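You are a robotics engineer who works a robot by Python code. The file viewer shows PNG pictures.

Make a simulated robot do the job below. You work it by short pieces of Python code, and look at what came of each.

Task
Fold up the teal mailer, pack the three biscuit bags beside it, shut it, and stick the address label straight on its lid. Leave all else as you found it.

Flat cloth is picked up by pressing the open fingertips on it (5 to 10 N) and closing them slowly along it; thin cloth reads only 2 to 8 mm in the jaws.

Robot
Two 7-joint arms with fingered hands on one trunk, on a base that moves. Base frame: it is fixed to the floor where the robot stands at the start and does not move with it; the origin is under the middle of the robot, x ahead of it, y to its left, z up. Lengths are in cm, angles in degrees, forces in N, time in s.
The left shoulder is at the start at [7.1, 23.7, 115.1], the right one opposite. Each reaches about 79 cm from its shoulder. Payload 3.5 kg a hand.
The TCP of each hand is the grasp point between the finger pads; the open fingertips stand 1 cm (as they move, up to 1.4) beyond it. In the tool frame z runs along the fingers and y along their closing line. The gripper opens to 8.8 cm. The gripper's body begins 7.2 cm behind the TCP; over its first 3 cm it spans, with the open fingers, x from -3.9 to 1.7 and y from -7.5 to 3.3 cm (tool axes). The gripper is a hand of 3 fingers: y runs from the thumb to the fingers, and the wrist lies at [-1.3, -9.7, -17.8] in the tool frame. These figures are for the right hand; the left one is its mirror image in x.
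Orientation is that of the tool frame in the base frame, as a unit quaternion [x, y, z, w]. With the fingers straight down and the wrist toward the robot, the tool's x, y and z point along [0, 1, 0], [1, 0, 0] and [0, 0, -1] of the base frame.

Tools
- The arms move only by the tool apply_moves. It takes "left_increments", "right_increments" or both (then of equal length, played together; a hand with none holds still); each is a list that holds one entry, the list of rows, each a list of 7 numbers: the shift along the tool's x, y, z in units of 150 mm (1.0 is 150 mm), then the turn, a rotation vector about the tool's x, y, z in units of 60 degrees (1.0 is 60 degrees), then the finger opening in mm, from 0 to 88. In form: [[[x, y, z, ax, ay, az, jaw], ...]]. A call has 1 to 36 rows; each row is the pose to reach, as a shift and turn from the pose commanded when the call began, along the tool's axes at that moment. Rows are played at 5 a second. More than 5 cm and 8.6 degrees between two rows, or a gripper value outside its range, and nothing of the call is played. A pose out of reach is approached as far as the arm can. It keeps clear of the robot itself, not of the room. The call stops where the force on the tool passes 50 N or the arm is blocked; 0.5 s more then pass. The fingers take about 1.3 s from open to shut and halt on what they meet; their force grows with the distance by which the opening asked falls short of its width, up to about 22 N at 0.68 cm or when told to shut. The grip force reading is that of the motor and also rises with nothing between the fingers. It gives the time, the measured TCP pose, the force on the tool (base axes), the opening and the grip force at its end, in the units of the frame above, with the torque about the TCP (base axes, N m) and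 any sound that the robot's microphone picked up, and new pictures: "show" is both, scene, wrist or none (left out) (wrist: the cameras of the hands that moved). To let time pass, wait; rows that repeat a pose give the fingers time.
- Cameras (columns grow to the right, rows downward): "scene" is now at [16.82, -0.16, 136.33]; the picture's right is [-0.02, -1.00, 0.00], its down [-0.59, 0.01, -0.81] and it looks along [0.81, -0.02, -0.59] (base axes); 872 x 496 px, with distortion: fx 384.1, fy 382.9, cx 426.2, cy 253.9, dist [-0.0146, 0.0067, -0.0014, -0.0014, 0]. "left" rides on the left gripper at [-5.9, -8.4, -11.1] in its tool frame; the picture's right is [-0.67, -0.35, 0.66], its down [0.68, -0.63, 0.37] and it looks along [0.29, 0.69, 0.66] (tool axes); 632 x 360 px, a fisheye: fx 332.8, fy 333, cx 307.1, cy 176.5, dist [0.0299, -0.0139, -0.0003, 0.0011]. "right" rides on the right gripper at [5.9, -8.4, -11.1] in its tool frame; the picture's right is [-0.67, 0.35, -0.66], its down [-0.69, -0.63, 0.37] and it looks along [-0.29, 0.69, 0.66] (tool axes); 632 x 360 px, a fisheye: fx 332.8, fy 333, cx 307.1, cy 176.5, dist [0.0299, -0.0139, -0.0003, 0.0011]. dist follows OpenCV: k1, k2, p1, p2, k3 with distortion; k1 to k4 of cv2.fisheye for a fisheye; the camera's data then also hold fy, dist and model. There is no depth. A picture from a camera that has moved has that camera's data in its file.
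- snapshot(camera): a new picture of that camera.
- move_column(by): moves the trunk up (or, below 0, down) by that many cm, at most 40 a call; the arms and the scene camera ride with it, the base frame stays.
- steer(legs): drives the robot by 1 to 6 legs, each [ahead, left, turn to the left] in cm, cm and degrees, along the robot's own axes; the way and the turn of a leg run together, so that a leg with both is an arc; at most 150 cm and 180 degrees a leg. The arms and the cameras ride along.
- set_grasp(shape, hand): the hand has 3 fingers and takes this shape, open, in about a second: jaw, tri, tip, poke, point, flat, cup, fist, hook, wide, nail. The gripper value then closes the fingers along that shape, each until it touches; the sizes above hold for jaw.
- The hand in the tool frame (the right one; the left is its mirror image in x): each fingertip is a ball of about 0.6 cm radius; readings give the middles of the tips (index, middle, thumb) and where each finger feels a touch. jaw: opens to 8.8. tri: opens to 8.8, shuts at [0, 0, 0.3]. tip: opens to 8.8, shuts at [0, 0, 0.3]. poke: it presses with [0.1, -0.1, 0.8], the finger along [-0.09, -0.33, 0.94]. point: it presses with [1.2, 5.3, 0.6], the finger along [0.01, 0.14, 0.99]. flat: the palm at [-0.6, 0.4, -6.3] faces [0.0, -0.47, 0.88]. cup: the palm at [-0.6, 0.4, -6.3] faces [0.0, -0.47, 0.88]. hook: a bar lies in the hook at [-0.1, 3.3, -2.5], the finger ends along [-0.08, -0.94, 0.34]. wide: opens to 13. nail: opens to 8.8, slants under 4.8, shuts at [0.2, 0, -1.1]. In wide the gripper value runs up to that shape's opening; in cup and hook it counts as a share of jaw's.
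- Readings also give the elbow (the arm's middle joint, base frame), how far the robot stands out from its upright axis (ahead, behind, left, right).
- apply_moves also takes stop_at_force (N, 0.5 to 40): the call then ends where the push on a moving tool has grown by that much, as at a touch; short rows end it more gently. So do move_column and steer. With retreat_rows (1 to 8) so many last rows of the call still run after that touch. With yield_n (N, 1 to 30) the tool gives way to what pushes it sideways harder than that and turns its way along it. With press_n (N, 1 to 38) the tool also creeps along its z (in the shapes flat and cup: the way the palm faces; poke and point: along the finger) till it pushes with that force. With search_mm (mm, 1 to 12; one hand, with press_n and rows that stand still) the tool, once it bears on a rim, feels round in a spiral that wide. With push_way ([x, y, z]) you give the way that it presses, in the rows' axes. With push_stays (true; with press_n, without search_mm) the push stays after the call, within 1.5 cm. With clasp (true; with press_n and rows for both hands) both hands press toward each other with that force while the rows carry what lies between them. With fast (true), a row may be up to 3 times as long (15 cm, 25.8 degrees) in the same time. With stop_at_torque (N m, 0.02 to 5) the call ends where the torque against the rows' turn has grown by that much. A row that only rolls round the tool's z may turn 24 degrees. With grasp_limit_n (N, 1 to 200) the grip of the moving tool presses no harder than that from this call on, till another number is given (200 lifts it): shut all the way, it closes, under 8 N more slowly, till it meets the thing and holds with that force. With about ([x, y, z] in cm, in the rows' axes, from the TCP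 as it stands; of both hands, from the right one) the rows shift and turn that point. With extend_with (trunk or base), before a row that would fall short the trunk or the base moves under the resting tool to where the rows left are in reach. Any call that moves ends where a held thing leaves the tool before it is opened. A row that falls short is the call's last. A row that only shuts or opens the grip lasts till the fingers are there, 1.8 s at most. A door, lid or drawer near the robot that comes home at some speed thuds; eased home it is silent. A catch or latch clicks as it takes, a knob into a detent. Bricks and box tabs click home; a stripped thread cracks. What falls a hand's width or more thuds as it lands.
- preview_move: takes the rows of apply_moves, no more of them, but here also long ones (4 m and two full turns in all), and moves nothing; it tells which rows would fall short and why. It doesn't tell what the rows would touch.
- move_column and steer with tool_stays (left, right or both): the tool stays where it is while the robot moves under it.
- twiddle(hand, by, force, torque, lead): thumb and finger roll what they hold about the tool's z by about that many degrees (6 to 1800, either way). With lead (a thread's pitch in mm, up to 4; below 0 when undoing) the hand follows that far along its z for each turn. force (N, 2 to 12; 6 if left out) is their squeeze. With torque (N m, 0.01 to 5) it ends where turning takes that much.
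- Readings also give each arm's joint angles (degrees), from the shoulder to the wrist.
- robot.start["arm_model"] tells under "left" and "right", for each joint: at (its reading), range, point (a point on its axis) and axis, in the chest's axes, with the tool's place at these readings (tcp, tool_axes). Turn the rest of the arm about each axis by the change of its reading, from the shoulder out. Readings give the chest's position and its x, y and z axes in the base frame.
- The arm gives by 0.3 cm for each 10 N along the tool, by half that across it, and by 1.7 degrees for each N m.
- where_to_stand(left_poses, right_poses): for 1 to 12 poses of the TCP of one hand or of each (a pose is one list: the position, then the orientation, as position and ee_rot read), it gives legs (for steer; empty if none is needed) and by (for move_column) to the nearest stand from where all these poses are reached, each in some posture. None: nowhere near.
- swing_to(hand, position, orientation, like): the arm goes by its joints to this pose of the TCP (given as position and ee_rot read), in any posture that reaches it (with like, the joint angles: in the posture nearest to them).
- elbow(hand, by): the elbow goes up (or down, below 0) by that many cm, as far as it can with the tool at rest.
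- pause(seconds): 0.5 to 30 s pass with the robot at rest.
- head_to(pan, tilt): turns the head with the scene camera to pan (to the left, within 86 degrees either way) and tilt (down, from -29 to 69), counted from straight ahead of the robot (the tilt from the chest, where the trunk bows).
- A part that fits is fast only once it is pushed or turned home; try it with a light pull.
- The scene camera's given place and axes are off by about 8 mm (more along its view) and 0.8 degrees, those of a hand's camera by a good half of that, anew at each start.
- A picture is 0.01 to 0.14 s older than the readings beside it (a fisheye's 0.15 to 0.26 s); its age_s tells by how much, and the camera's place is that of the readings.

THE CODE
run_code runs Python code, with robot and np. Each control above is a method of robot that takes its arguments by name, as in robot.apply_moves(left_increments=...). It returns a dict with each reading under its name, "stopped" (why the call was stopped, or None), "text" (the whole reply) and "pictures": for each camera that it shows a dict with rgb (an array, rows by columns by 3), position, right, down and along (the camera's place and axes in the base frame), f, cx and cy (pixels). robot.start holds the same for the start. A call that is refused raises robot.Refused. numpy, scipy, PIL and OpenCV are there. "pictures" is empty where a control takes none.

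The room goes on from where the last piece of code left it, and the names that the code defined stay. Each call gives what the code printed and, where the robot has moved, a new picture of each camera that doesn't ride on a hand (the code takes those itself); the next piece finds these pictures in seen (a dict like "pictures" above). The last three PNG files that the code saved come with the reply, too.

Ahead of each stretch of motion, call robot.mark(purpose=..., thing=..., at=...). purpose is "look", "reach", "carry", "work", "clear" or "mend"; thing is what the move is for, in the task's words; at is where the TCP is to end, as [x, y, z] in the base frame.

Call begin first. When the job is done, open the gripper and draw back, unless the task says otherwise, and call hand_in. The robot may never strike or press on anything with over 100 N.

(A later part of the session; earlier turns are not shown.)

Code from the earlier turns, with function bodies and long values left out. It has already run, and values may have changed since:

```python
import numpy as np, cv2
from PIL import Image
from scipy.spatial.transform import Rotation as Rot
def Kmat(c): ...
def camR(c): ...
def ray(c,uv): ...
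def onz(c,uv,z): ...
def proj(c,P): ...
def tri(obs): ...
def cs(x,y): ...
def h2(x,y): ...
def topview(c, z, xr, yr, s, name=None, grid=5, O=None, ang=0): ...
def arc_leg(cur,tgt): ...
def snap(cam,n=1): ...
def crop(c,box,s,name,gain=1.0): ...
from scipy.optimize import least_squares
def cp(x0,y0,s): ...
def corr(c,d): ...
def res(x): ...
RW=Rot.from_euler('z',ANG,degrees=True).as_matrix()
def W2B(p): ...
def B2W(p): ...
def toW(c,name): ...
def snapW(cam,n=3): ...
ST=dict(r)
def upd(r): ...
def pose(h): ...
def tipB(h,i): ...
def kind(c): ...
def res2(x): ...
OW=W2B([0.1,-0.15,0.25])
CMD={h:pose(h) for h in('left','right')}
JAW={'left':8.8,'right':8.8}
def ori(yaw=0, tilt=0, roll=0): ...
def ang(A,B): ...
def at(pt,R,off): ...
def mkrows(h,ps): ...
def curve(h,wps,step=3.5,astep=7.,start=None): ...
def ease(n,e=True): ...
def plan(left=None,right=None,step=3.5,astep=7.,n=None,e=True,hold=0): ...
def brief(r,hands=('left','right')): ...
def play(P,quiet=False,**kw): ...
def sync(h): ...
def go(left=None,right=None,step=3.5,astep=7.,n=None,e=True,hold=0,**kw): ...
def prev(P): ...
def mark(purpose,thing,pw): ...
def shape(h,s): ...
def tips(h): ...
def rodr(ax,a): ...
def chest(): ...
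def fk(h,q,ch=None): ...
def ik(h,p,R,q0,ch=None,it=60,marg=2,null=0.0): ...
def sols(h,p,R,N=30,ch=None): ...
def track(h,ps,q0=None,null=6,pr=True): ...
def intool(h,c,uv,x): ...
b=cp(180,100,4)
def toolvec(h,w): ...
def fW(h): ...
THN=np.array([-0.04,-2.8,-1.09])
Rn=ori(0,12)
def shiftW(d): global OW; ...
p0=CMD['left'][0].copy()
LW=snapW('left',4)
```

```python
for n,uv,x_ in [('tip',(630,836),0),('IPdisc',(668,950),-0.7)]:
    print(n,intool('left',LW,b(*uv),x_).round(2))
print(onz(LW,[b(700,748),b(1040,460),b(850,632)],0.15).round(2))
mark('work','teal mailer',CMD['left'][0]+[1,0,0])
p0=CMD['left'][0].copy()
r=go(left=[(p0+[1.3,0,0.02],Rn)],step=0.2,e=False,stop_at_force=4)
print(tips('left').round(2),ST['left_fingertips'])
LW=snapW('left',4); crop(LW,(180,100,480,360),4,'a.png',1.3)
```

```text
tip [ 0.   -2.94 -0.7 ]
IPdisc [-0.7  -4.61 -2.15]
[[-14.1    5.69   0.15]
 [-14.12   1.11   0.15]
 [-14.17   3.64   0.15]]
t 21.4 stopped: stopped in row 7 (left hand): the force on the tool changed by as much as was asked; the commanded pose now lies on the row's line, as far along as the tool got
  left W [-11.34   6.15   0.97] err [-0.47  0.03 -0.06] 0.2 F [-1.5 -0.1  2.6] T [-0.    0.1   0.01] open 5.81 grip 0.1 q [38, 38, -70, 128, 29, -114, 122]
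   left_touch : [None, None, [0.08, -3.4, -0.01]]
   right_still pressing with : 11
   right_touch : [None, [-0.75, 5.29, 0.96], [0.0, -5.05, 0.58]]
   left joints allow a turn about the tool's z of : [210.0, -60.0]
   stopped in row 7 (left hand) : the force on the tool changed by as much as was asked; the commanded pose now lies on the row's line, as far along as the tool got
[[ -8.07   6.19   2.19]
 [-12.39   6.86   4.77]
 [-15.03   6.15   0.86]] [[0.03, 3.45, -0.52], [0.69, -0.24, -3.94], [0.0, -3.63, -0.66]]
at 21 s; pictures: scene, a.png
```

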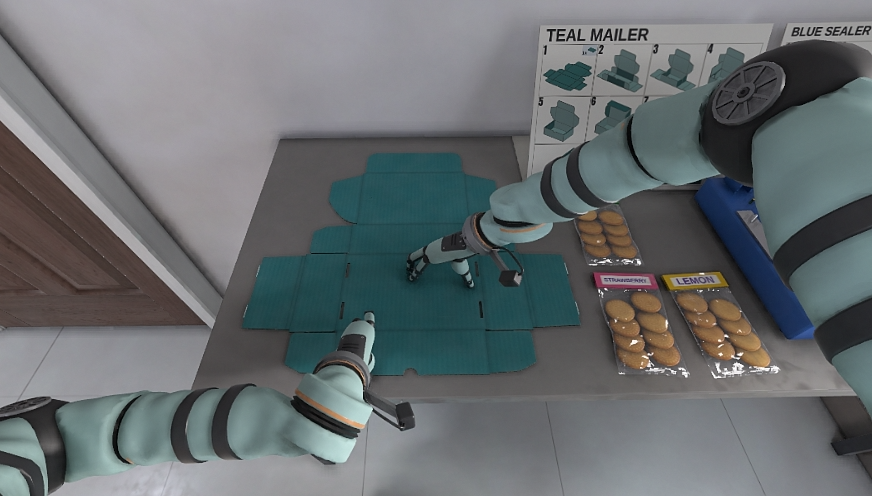

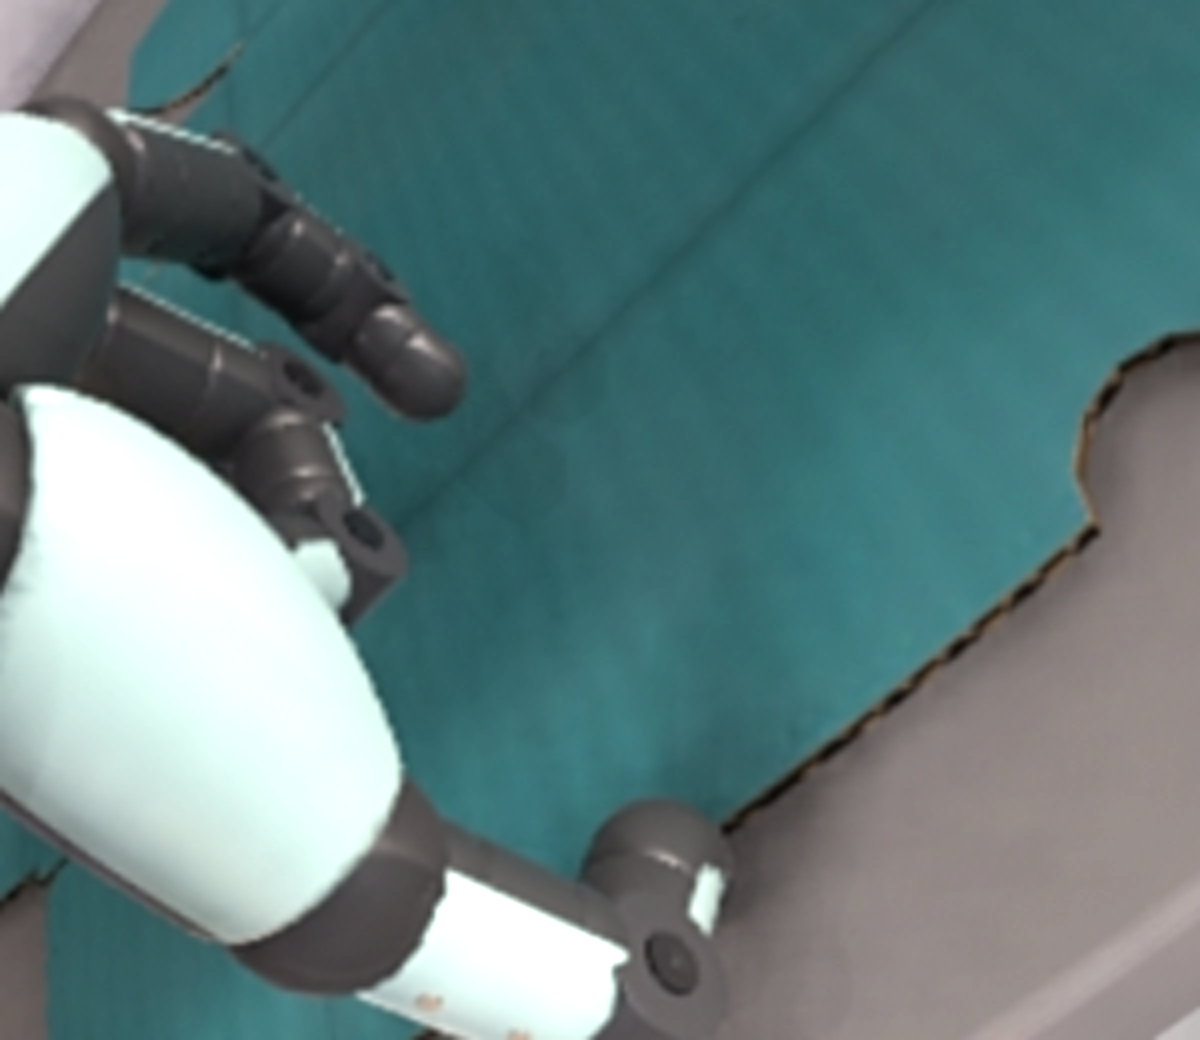

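```python
Rn=ori(0,9)
mark('mend','teal mailer',at((-15.2,6.1,0.7),Rn,THN))
r=go(left=[(at((-15.6,6.1,1.3),Rn,THN)+[0,0,0.3],Rn,5.0),(at((-15.7,6.1,1.0),Rn,THN),Rn,4.4),(at((-15.7,6.1,0.68),Rn,THN),Rn,4.4)],n=5,e=False,hold=1)
print(tips('left').round(2),ST['left_fingertips'])
mark('work','teal mailer',CMD['left'][0]+[1,0,0])
r=go(left=[(CMD['left'][0]+[1.4,0,0],Rn)],step=0.25,e=False,stop_at_force=4)
print(tips('left').round(2),ST['left_fingertips'])
LW=snapW('left',4); crop(LW,(180,100,480,360),4,'a.png',1.3)
```

```text
t 23.0 stopped: None
  left W [-12.83   6.04   0.04] err [-0.07 -0.1  -0.  ] 0.3 F [-0.1 -0.7  0.7] T [-0.02  0.03  0.  ] open 4.26 grip 0.0 q [37, 37, -70, 128, 31, -116, 122]
   left_touch : [None, None, [0.07, -2.86, -0.43]]
   right_still pressing with : 11
   right_touch : [None, [-0.83, 5.31, 0.9], [-0.01, -4.96, 0.62]]
   left joints allow a turn about the tool's z of : [210.0, -60.0]
[[-10.35   6.09   1.49]
 [-13.69   6.71   3.9 ]
 [-15.67   6.02   0.68]] [[0.06, 2.68, -1.04], [0.69, -0.24, -3.94], [-0.01, -2.7, -1.08]]
t 24.5 stopped: stopped in row 5 (left hand): the force on the tool changed by as much as was asked; the commanded pose now lies on the row's line, as far along as the tool got
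  left W [-1.203e+01  6.140e+00  1.000e-02] err [-0.67  0.   -0.03] 0.3 F [-0.6 -0.2  1.1] T [-0.01  0.03 -0.02] open 4.32 grip 0.0 q [37, 37, -69, 127, 31, -114, 121]
   left_touch : [None, None, [0.03, -2.32, -0.67]]
   right_still pressing with : 11
   right_touch : [None, [-0.72, 5.14, 1.03], [0.01, -4.99, 0.6]]
   left joints allow a turn about the tool's z of : [210.0, -60.0]
   stopped in row 5 (left hand) : the force on the tool changed by as much as was asked; the commanded pose now lies on the row's line, as far along as the tool got
[[ -9.55   6.2    1.46]
 [-12.93   6.81   3.93]
 [-15.07   6.15   0.72]] [[0.06, 2.68, -1.04], [0.69, -0.27, -4.01], [0.01, -2.89, -1.18]]
at 24 s; pictures: scene, a.png
```

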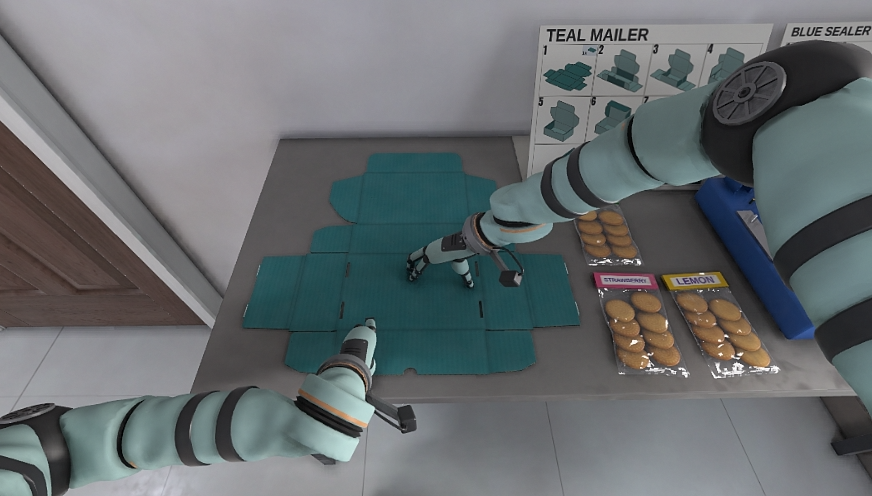

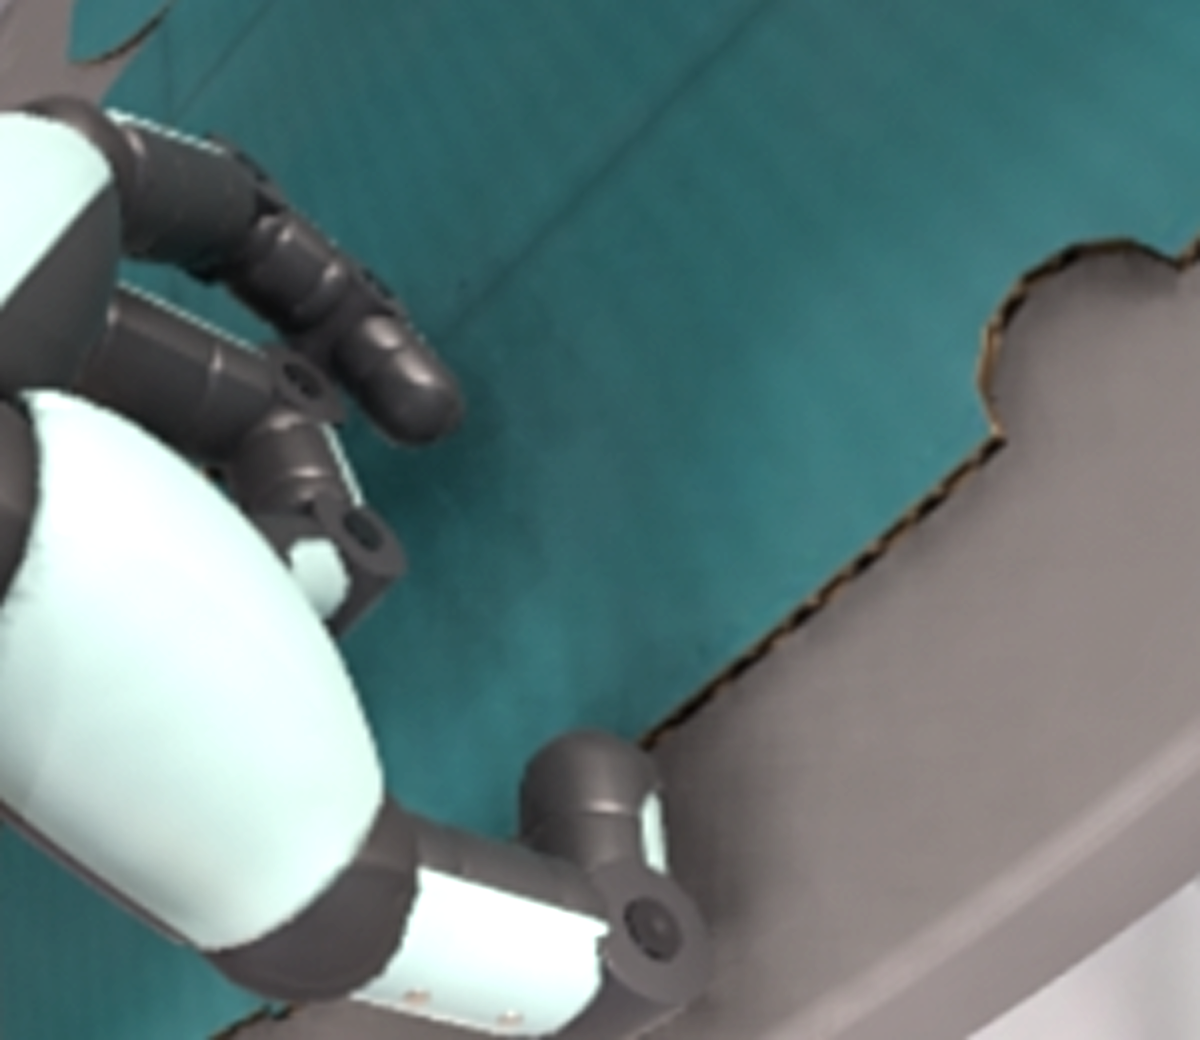

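```python
p0=CMD['left'][0].copy(); Lr=7.35
ps=[]
for th,c in [(0,0.25),(2,0.3),(5,0.35),(9,0.35),(13,0.35),(17,0.35),(21,0.35)]:
    t=np.radians(th); ps.append((p0+[Lr-(Lr-c)*np.cos(t),0,(Lr-c)*np.sin(t)],Rn,4.4))
mark('work','teal mailer',ps[-1][0])
r=play({'left':ps})
print(tips('left').round(2),ST['left_fingertips'])
LW=snapW('left',4); crop(LW,(180,100,480,360),4,'a.png',1.3); RWc=snapW('right',3); crop(RWc,(0,0,632,360),2,'c.png',1.4)
```

```text
t 26.4 stopped: None
  left W [-11.36   6.11   2.54] err [-0.14 -0.03  0.02] 0.4 F [-1.1 -0.2 -0.2] T [0.01 0.   0.02] open 4.37 grip 0.0 q [38, 37, -65, 130, 36, -118, 119]
   right_still pressing with : 11
   right_touch : [None, [-0.78, 5.21, 0.9], [-0.01, -5.03, 0.55]]
   left joints allow a turn about the tool's z of : [110.0, -60.0]
[[ -8.87   6.17   3.99]
 [-12.25   6.83   6.45]
 [-14.28   6.13   3.18]] [[0.06, 2.68, -1.04], [0.69, -0.27, -4.01], [0.0, -2.79, -1.09]]
at 26 s; pictures: scene, a.png, c.png
```

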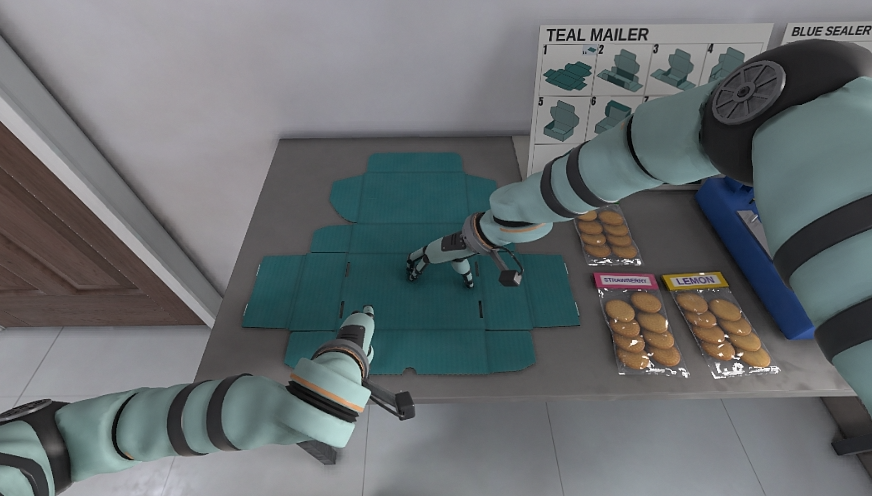

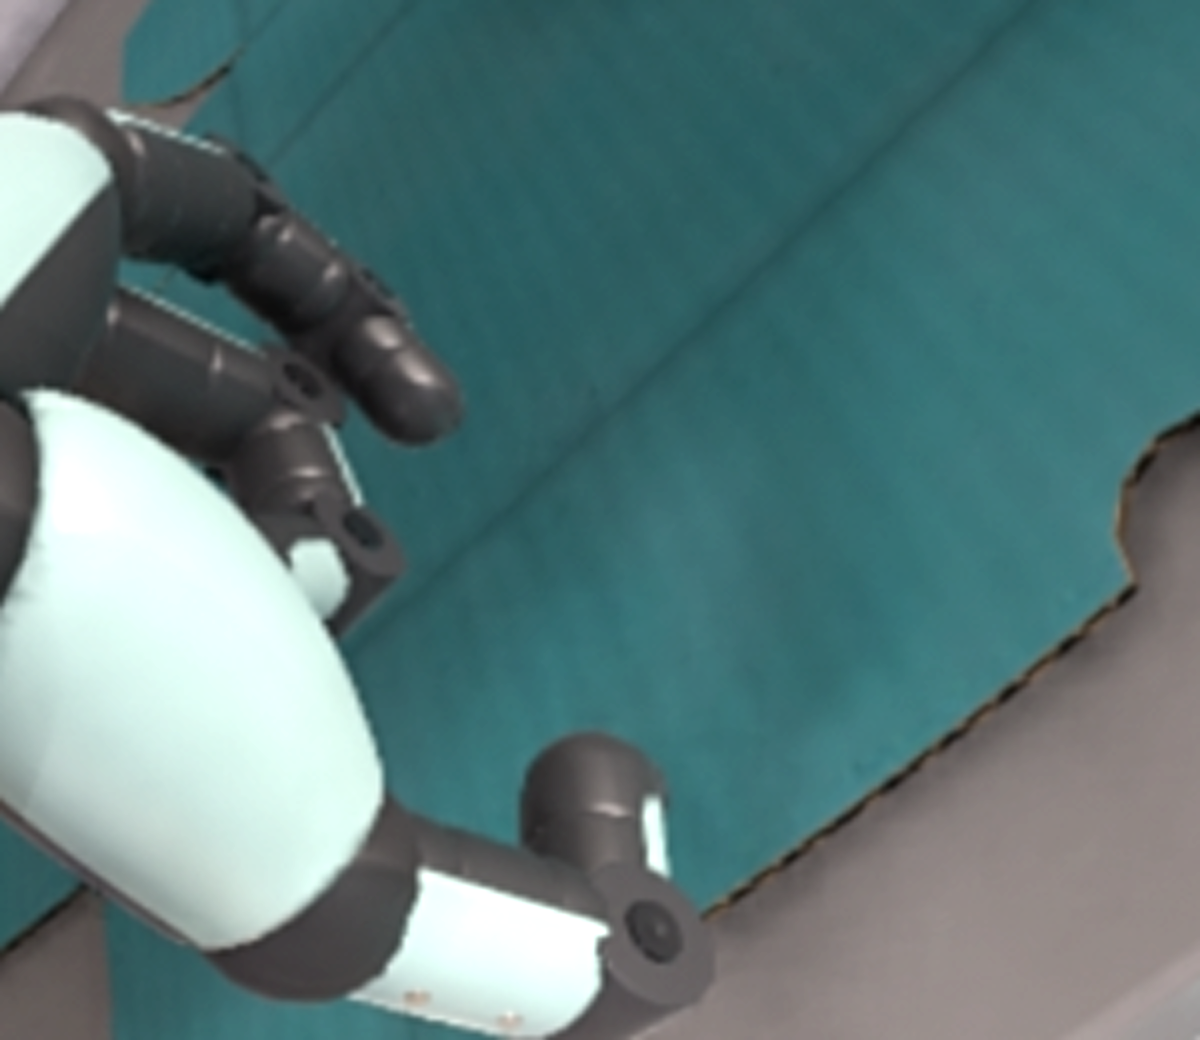

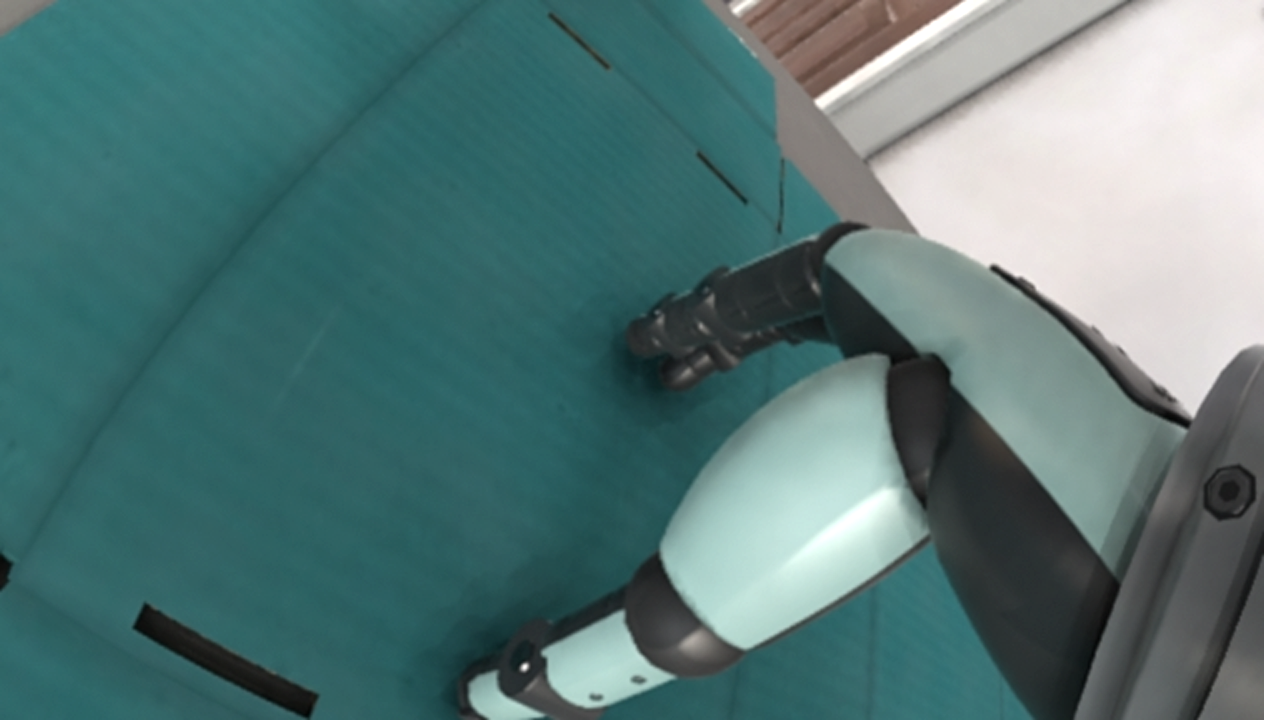

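```python
mark('work','teal mailer',pose('right')[0]+[-14,0,0])
r=robot.steer(legs=[[-14,0,0]]); upd(r)
for h in CMD: sync(h)
brief(r); print(B2W(ST['robot x, y, heading'][:2]+[78]),ST['robot x, y, heading'][2])
SW=snapW('scene',4)
o=topview(SW,0.27,(-34,26),(-32,32),20,None,2); Image.fromarray(np.clip(o*1.4,0,255).astype(np.uint8)).save('a.png')
```

```text
t 28.3 stopped: None
  left W [-25.54   6.38   2.66] err [0. 0. 0.] 0.0 F [ 1.4  0.  -0.1] T [-0.04 -0.01 -0.01] open 4.37 grip 0.1 q [38, 37, -65, 130, 36, -118, 119]
  right W [-12.77  -4.95   1.19] err [-0.08 -0.02  0.4 ] 0.0 F [-5.  -0.9 13.4] T [-0.2   0.08 -0.09] open 7.77 grip 0.0 q [107, 26, -139, 80, -134, -23, -112]
   right_touch : [None, [-0.78, 5.12, 0.81], [-0.01, -5.11, 0.67]]
[-6.42380998e+01 -1.40309047e+00  5.00000000e-02] -19.6
at 28 s; pictures: scene, a.png
```

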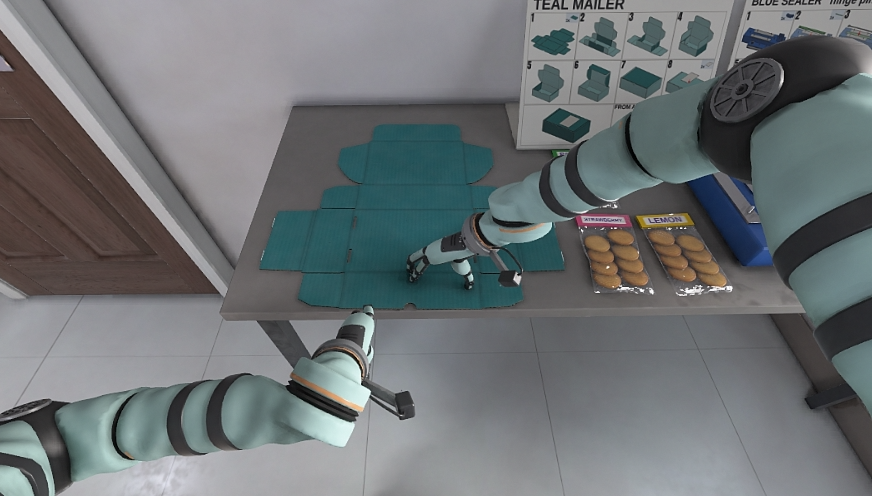

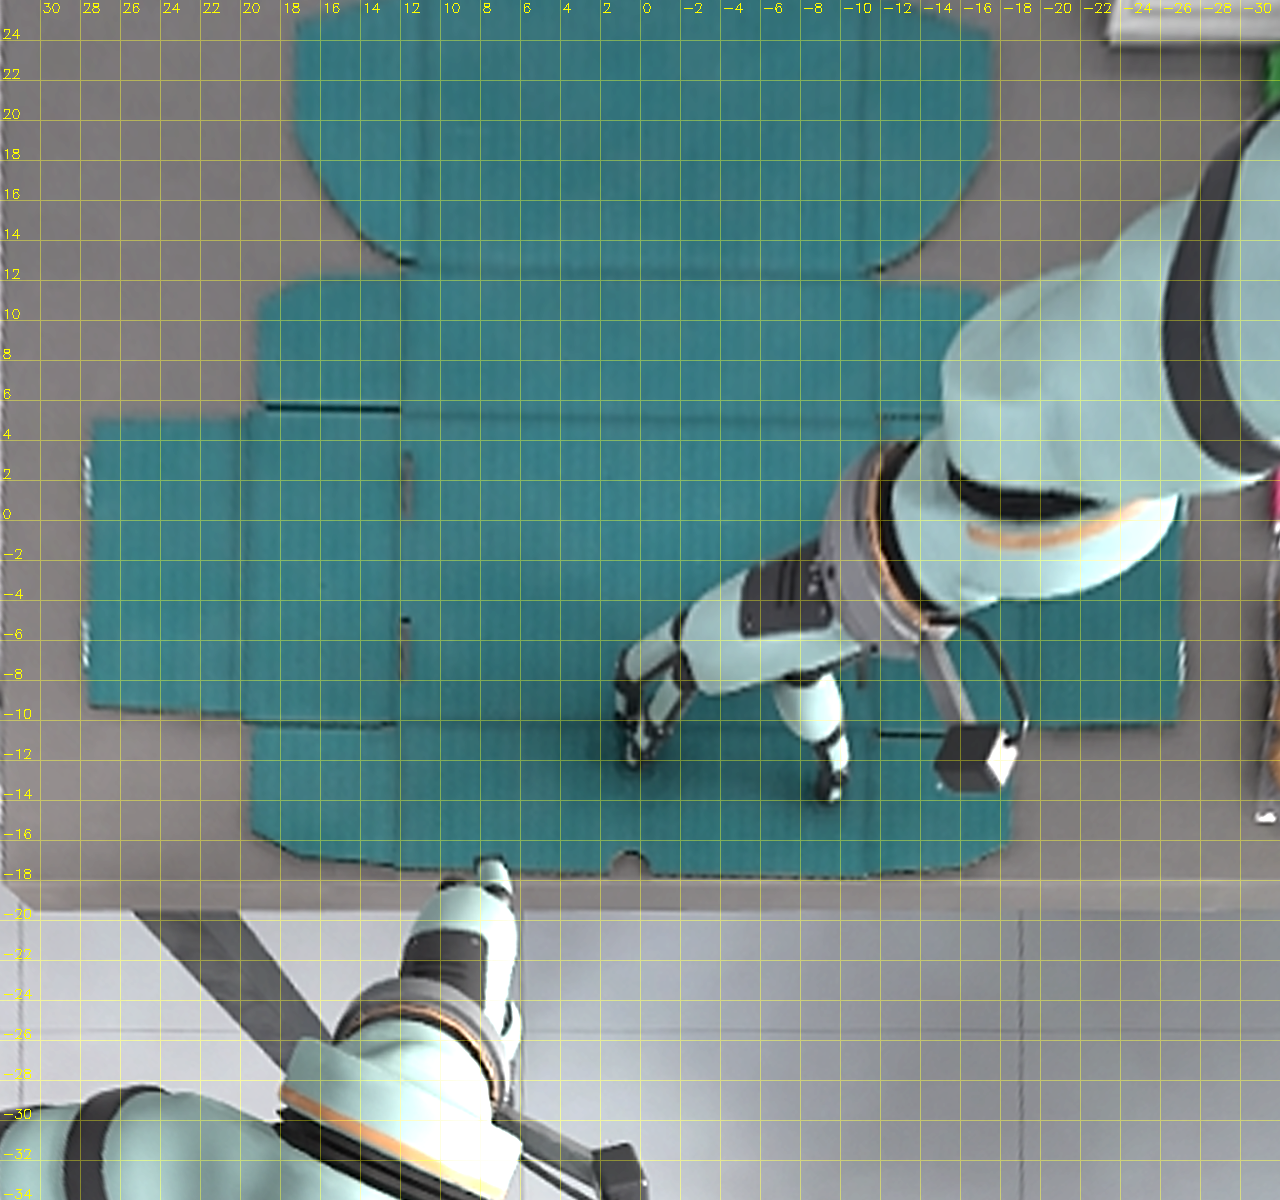

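```python
TH=0.25
def Tm(R=np.eye(3),t=(0,0,0)):
    T=np.eye(4);T[:3,:3]=R;T[:3,3]=t;return T
def hinge(pt,ax,a):
    R=rodr(np.array(ax,float),np.radians(a)); pt=np.array(pt,float); return Tm(R,pt-R@pt)
BX=dict(x=-2.6,y=0.3,yaw=-1.0,pitch=0,F=0,B=0,lid=0,tuck=0,wL=0,wR=0,eFL=0,eFR=0,eBL=0,eBR=0,sL=0,sR=0,iL=0,iR=0)
def boxT(s): 
    T=Tm(Rot.from_euler('z',s['yaw'],degrees=True).as_matrix(),(s['x'],s['y'],0))
    return hinge((-18.2,0,0),(0,-1,0),s['pitch'])@T
def panels(s):
    z=TH/2; T={}; G={}
    T['base']=boxT(s); G['base']=[(-7.65,-12),(7.65,-12),(7.65,12),(-7.65,12)]
    T['F']=T['base']@hinge((-7.65,0,z),(0,1,0),s['F']); G['F']=[(-7.65,-11.7),(-15,-11.7),(-15,-1.05),(-13.9,0),(-15,1.05),(-15,11.7),(-7.65,11.7)]
    T['B']=T['base']@hinge((7.65,0,z),(0,-1,0),s['B']); G['B']=[(7.65,-11.7),(15,-11.7),(15,11.7),(7.65,11.7)]
    T['lid']=T['B']@hinge((15,0,z),(0,-1,0),s['lid']); G['lid']=[(15,-11),(30,-10.9),(30,10.9),(15,11)]
    T['tuck']=T['lid']@hinge((30,0,z),(0,-1,0),s['tuck']); G['tuck']=[(30,-10.6),(35,-10.6),(36.2,-10),(36.7,-8.7),(36.7,8.7),(36.2,10),(35,10.6),(30,10.6)]
    for n,g in(('L',1),('R',-1)):
        T['w'+n]=T['lid']@hinge((0,g*11,z),(g,0,0),s['w'+n]); G['w'+n]=[(15.1,g*11),(15.6,g*12.5),(16.7,g*14),(19,g*16),(21.5,g*17.3),(27.1,g*17.3),(29.2,g*11)]
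        T['eF'+n]=T['F']@hinge((0,g*11.7,z),(g,0,0),s['eF'+n]); G['eF'+n]=[(-8,g*11.7),(-8,g*18.9),(-13.1,g*18.9),(-14.4,g*16.2),(-14.7,g*11.7)]
        T['eB'+n]=T['B']@hinge((0,g*11.7,z),(g,0,0),s['eB'+n]); G['eB'+n]=[(8,g*11.7),(8,g*18.9),(13.1,g*18.9),(14.4,g*16.2),(14.7,g*11.7)]
        T['s'+n]=T['base']@hinge((0,g*12,z),(g,0,0),s['s'+n]); G['s'+n]=[(-7.65,g*12),(-7.65,g*19.3),(7.65,g*19.3),(7.65,g*12)]
        T['p'+n]=T['s'+n]@hinge((0,g*19.3,z),(g,0,0),s['i'+n]/2); G['p'+n]=[(-7.4,g*19.3),(-7.4,g*19.9),(7.4,g*19.9),(7.4,g*19.3)]
        T['i'+n]=T['p'+n]@hinge((0,g*19.9,z),(g,0,0),s['i'+n]/2); G['i'+n]=[(-7.35,g*19.9),(-7.05,g*27),(7.05,g*27),(7.35,g*19.9)]
    return T,G
def bpt(panel,x,y,s=None,dz=TH):
    T,_=panels(s or BX); return (T[panel]@[x,y,dz,1])[:3]
def overlay(c,box,sc,name,s=None,gain=1.4,only=None,extra=()):
    x0,y0,x1,y1=box
    o=cv2.resize(c['rgb'][y0:y1,x0:x1],None,fx=sc,fy=sc,interpolation=cv2.INTER_CUBIC); o=np.clip(o*float(gain),0,255).astype(np.uint8)
    T,G=panels(s or BX); ov=o.copy()
    for n,g in G.items():
        if only and n not in only: continue
        Q=np.array([(T[n]@[x,y,TH,1])[:3] for x,y in g+[g[0]]])
        Q=np.concatenate([np.linspace(Q[i],Q[i+1],8) for i in range(len(Q)-1)])
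        ok=((Q-c['position'])@c['along'])>0.5
        uv=((proj(c,Q)-[x0,y0]+.5)*sc-.5)
        for i in range(len(Q)-1):
            if ok[i] and ok[i+1]: cv2.line(ov,tuple(map(int,uv[i].round())),tuple(map(int,uv[i+1].round())),(255,60,0),1,cv2.LINE_AA)
    for P_ in extra:
        uv=((proj(c,np.array(P_,float))-[x0,y0]+.5)*sc-.5); cv2.circle(ov,tuple(map(int,uv)),4,(255,255,0),1)
    Image.fromarray(cv2.addWeighted(o,.3,ov,.7,0)).save(name)
def fitbox(obs,keys):
    def f(x):
        s=dict(BX);s.update(zip(keys,x)); T,_=panels(s)
        return np.concatenate([proj(c,(T[pn]@[a_,b_,TH,1])[:3])-np.array(uv) for c,uv,pn,a_,b_ in obs])
    so=least_squares(f,[BX[k] for k in keys],loss='soft_l1'); BX.update(zip(keys,so.x)); print({k:round(BX[k],2) for k in keys},'res',so.fun.round(1))
def fitflat(c,span=1.5):
    # planar pose from the teal outline of the panels that lie flat
    im=c['rgb'].astype(float); teal=np.clip((im[...,1]-im[...,0]-8)/(np.maximum(im[...,1],20)*0.42),0,1).astype(np.float32)
    return teal
overlay(SW,(240,110,600,330),4,'a.png')
print(ST['right_fingertips'])
```

```text
[[0.51, 4.88, 0.2], [-0.83, 4.93, 0.26], [0.41, -4.59, 0.11]]
at 28 s; pictures: a.png
```

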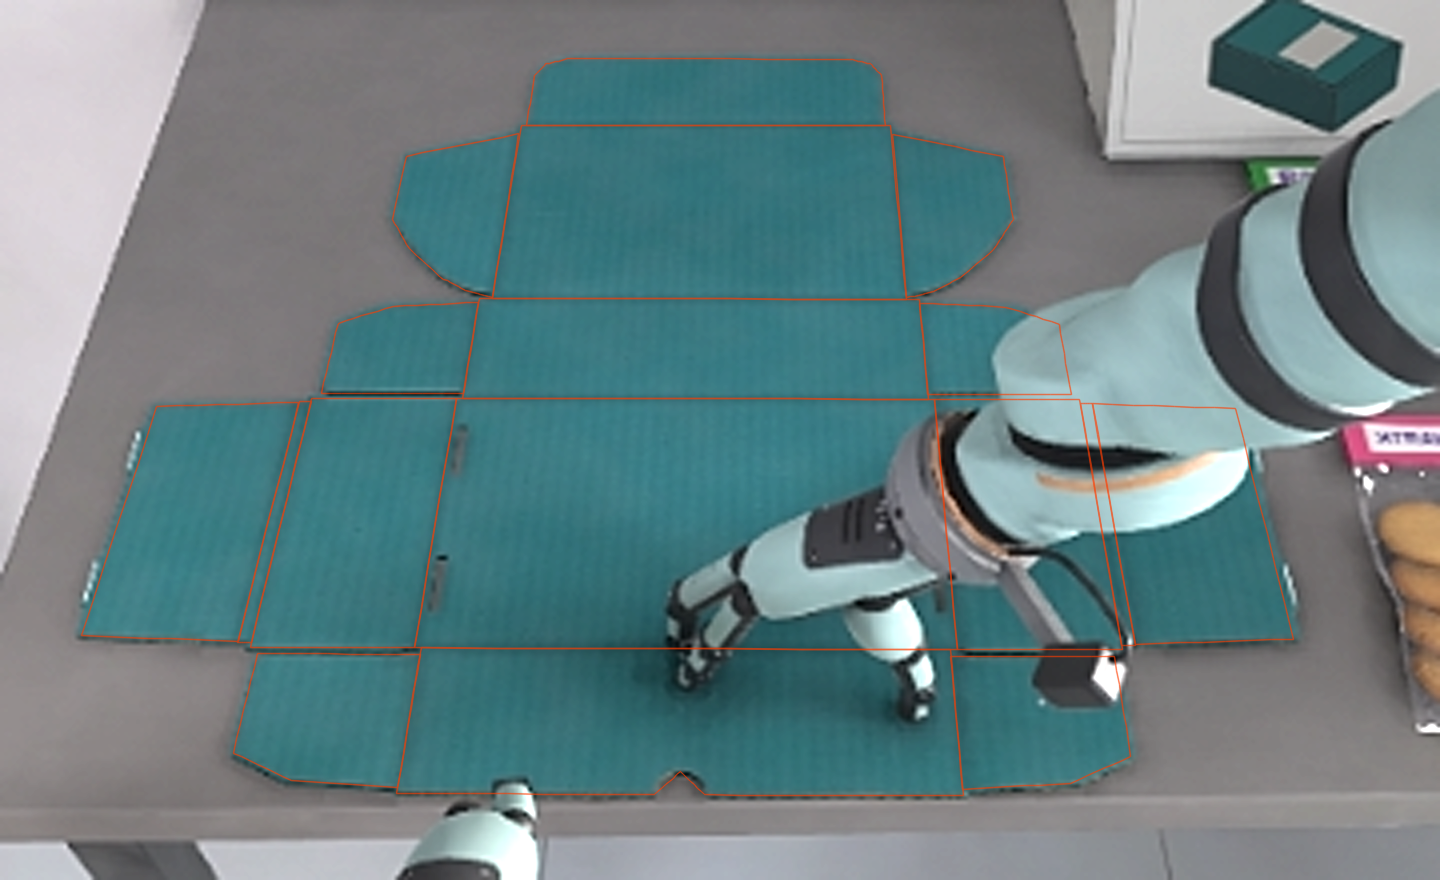

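```python
Rh=ori(70,0)
JAW['right']=8.8
P=plan(right=[((-10.5,-4.5,3.2),ori(77),8.8),((-2.6,-2.7,2.6),Rh,8.8)])
rr=prev(P)
prev(plan(right=[((-10.5,-4.5,3.2),ori(77),8.8),((-2.6,-2.7,2.6),Rh,8.8),((-2.6,-2.7,-0.5),Rh),((-14,-2.7,-0.5),Rh)]))
if 'every row' in rr['text']:
    mark('mend','teal mailer',(-2.6,-2.7,2.6))
    r=play(P)
    shape('right','wide')
    print(tips('right').round(2))
    RWc=snapW('right',3); crop(RWc,(0,0,632,360),2,'c.png',1.4)
```

```text
every row is in reach
right fingertips at the last pose, as now bent (base frame): [[91.3, 46.3, 80.7], [92.5, 45.5, 80.6], [85.7, 38.7, 80.8]]
every row is in reach
right fingertips at the last pose, as now bent (base frame): [[80.5, 50.0, 77.6], [81.7, 49.2, 77.5], [74.9, 42.4, 77.7]]
t 32.1 stopped: None
  right W [-2.6  -2.91  2.77] err [-0.   -0.21  0.17] 0.5 F [ 0.2 -0.  -0.2] T [ 0.02 -0.03  0.02] open 8.76 grip 0.0 q [103, 13, -146, 46, -140, -40, -77]
   right joints allow a turn about the tool's z of : [30.0, -10.0]
right wide 12.99 [[0.51, 6.97, -1.24], [-0.98, 7.1, -1.1], [-0.08, -7.02, -1.28]] None
[[-0.71  3.82  3.97]
 [ 0.74  3.44  3.83]
 [-4.84 -9.57  4.05]]
at 33 s; pictures: scene, c.png
```

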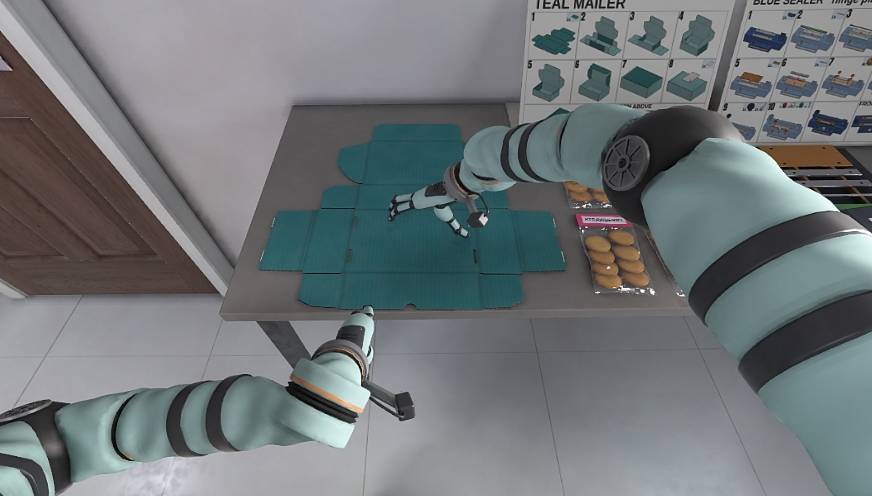

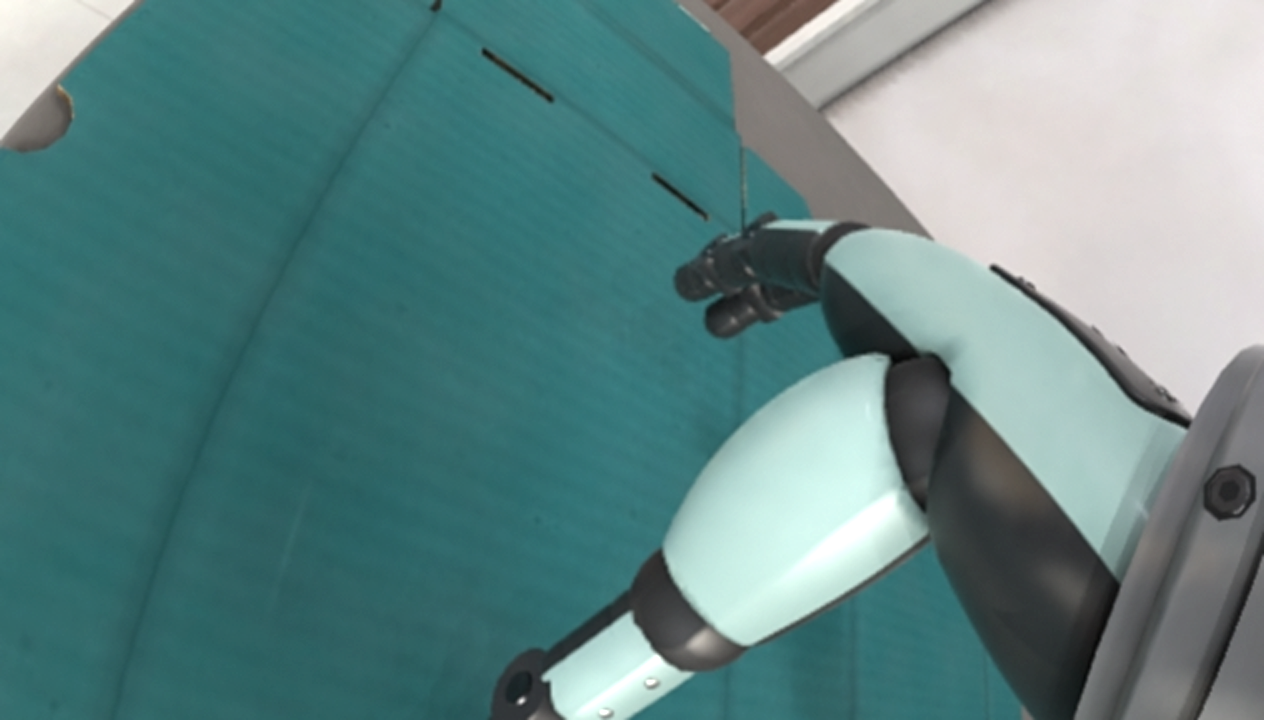

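```python
Rh=ori(70,0,-10)
mark('work','teal mailer',(-6.6,-2.7,-0.3))
r=go(right=[((-2.6,-2.7,0.3),Rh,13.0)],step=1.2,astep=5,e=False,quiet=True)
r=go(right=[((-2.6,-2.7,-0.8),Rh,13.0)],step=0.4,e=False,stop_at_force=3)
print(tips('right').round(2),ST['right_fingertips'])
p0=CMD['right'][0].copy()
ps=[(p0+[-d,0,0],Rh,13.0) for d in (0,0,0.4,1.2,2.2,3.2,4.0)]
r=play({'right':ps},press_n=5,push_way=toolvec('right',(0,0,-1)))
print(tips('right').round(2),ST['right_fingertips'])
SW=snapW('scene',3); BX['x']=-6.6; overlay(SW,(240,110,600,350),4,'a.png')
```

```text
t 35.0 stopped: None
  right W [-2.73 -2.53 -0.36] err [-0.13  0.17  0.44] 0.4 F [-0.4 -0.4  3. ] T [ 0.14 -0.06  0.03] open 12.99 grip 0.0 q [101, 14, -142, 53, -143, -21, -94]
   right_touch : [[0.56, 7.12, -0.8], [-0.59, 7.59, -0.58], [0.07, -7.12, -0.63]]
   right joints allow a turn about the tool's z of : [120.0, -20.0]
[[-1.02  4.4   0.85]
 [ 0.3   4.03  0.96]
 [-5.23 -9.2   0.87]] [[0.5, 7.1, -1.31], [-0.86, 7.2, -1.18], [-0.11, -7.12, -1.24]]
t 36.8 stopped: None
  right W [-6.47 -2.51 -0.37] err [0.13 0.19 0.43] 0.4 F [3.2 0.  5.8] T [ 0.15 -0.03 -0.08] open 12.96 grip 0.0 q [103, 20, -134, 69, -146, -8, -106]
   right_touch : [[0.54, 6.94, -0.78], [-0.63, 7.51, -0.56], [0.06, -7.1, -0.79]]
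   right joints allow a turn about the tool's z of : [140.0, -50.0]
[[-4.73  4.41  0.85]
 [-3.42  3.88  1.04]
 [-9.02 -9.17  0.82]] [[0.52, 7.11, -1.28], [-0.91, 7.06, -1.22], [-0.11, -7.12, -1.24]]
at 37 s; pictures: scene, a.png
```

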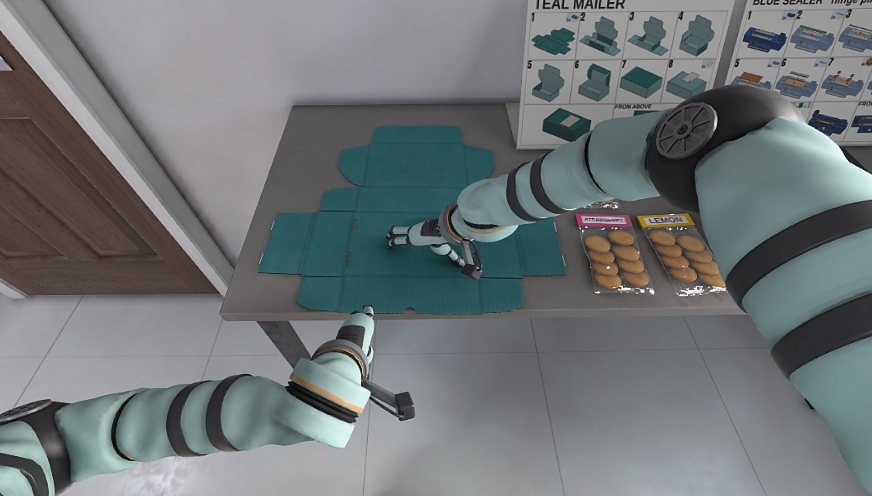

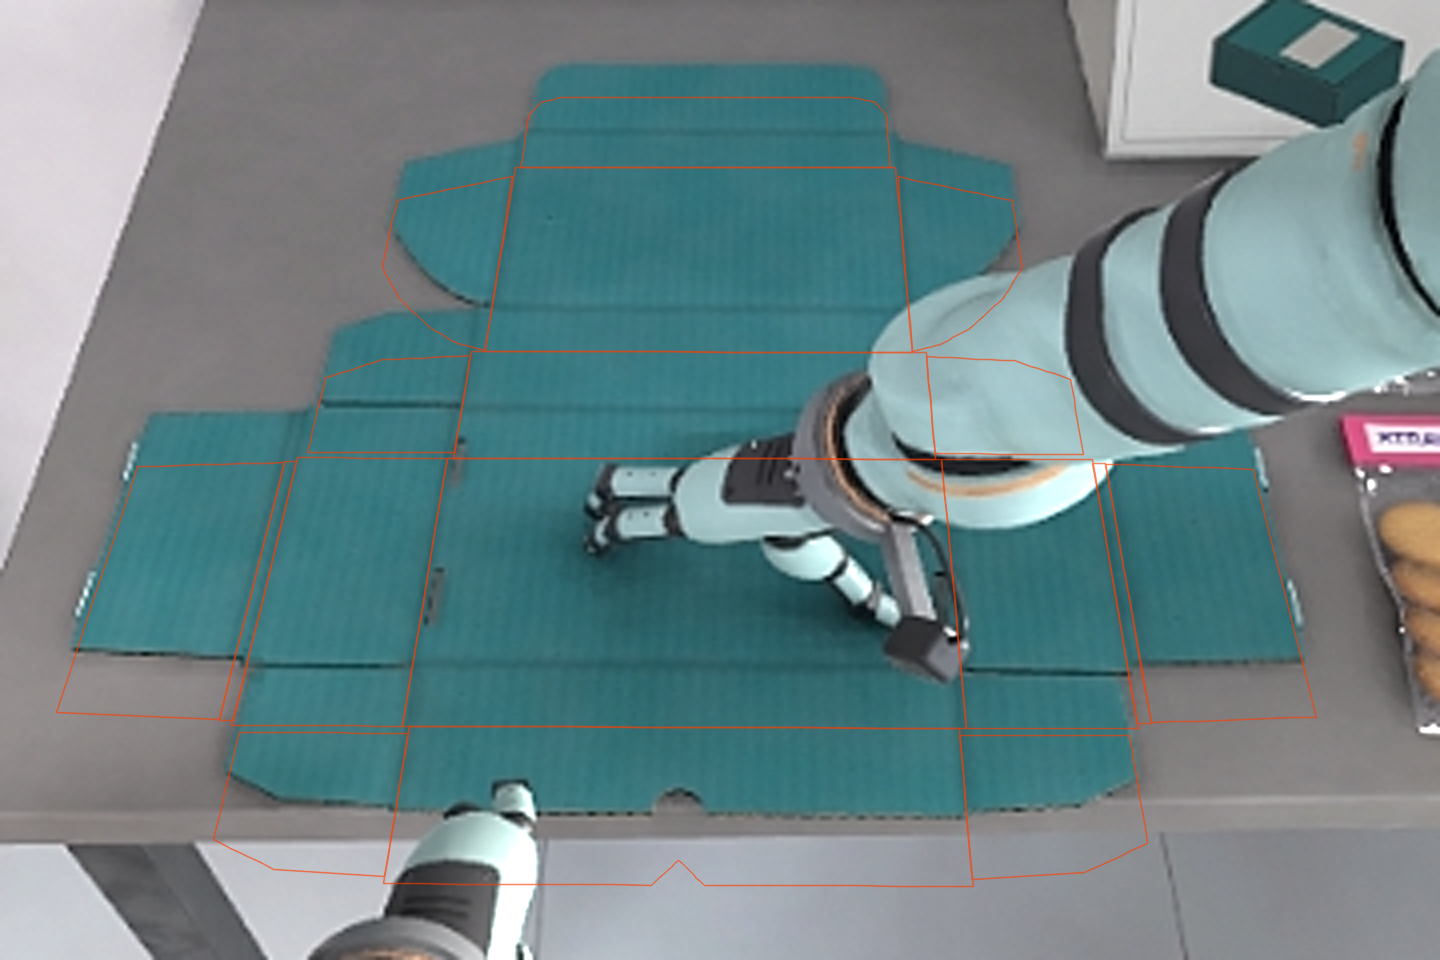

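```python
LW=snapW('left',4); crop(LW,(0,0,632,360),2.5,'b.png',1.2)
a=cp(240,110,4)
fitbox([(SW,a(72,649),'iL',-7.05,27),(SW,a(150,414),'iL',7.05,27),(SW,a(1303,658),'iR',-7.05,-27),(SW,a(405,162),'wL',27.1,17.3),(SW,a(1012,166),'wR',27.1,-17.3),(SW,a(229,772),'eFL',-13.1,18.9),(SW,a(1137,780),'eFR',-13.1,-18.9)],['x','y','yaw'])
o=topview(SW,0.1,(-24,-10),(-22,22),32,None,1); Image.fromarray(np.clip(o*1.4,0,255).astype(np.uint8)).save('a.png')
o=topview(LW,0.1,(-24,-10),(-8,22),45,None,1); Image.fromarray(np.clip(o*1.2,0,255).astype(np.uint8)).save('c.png')
```

```text
{'x': np.float64(-3.5), 'y': np.float64(0.24), 'yaw': np.float64(-1.29)} res [ 0.9  0.3  1.   0.9 -0.6  0.3  0.6  0.5 -0.7  0.1 -0.2 -0.3 -0.5 -0.4]
at 37 s; pictures: b.png, a.png, c.png
```

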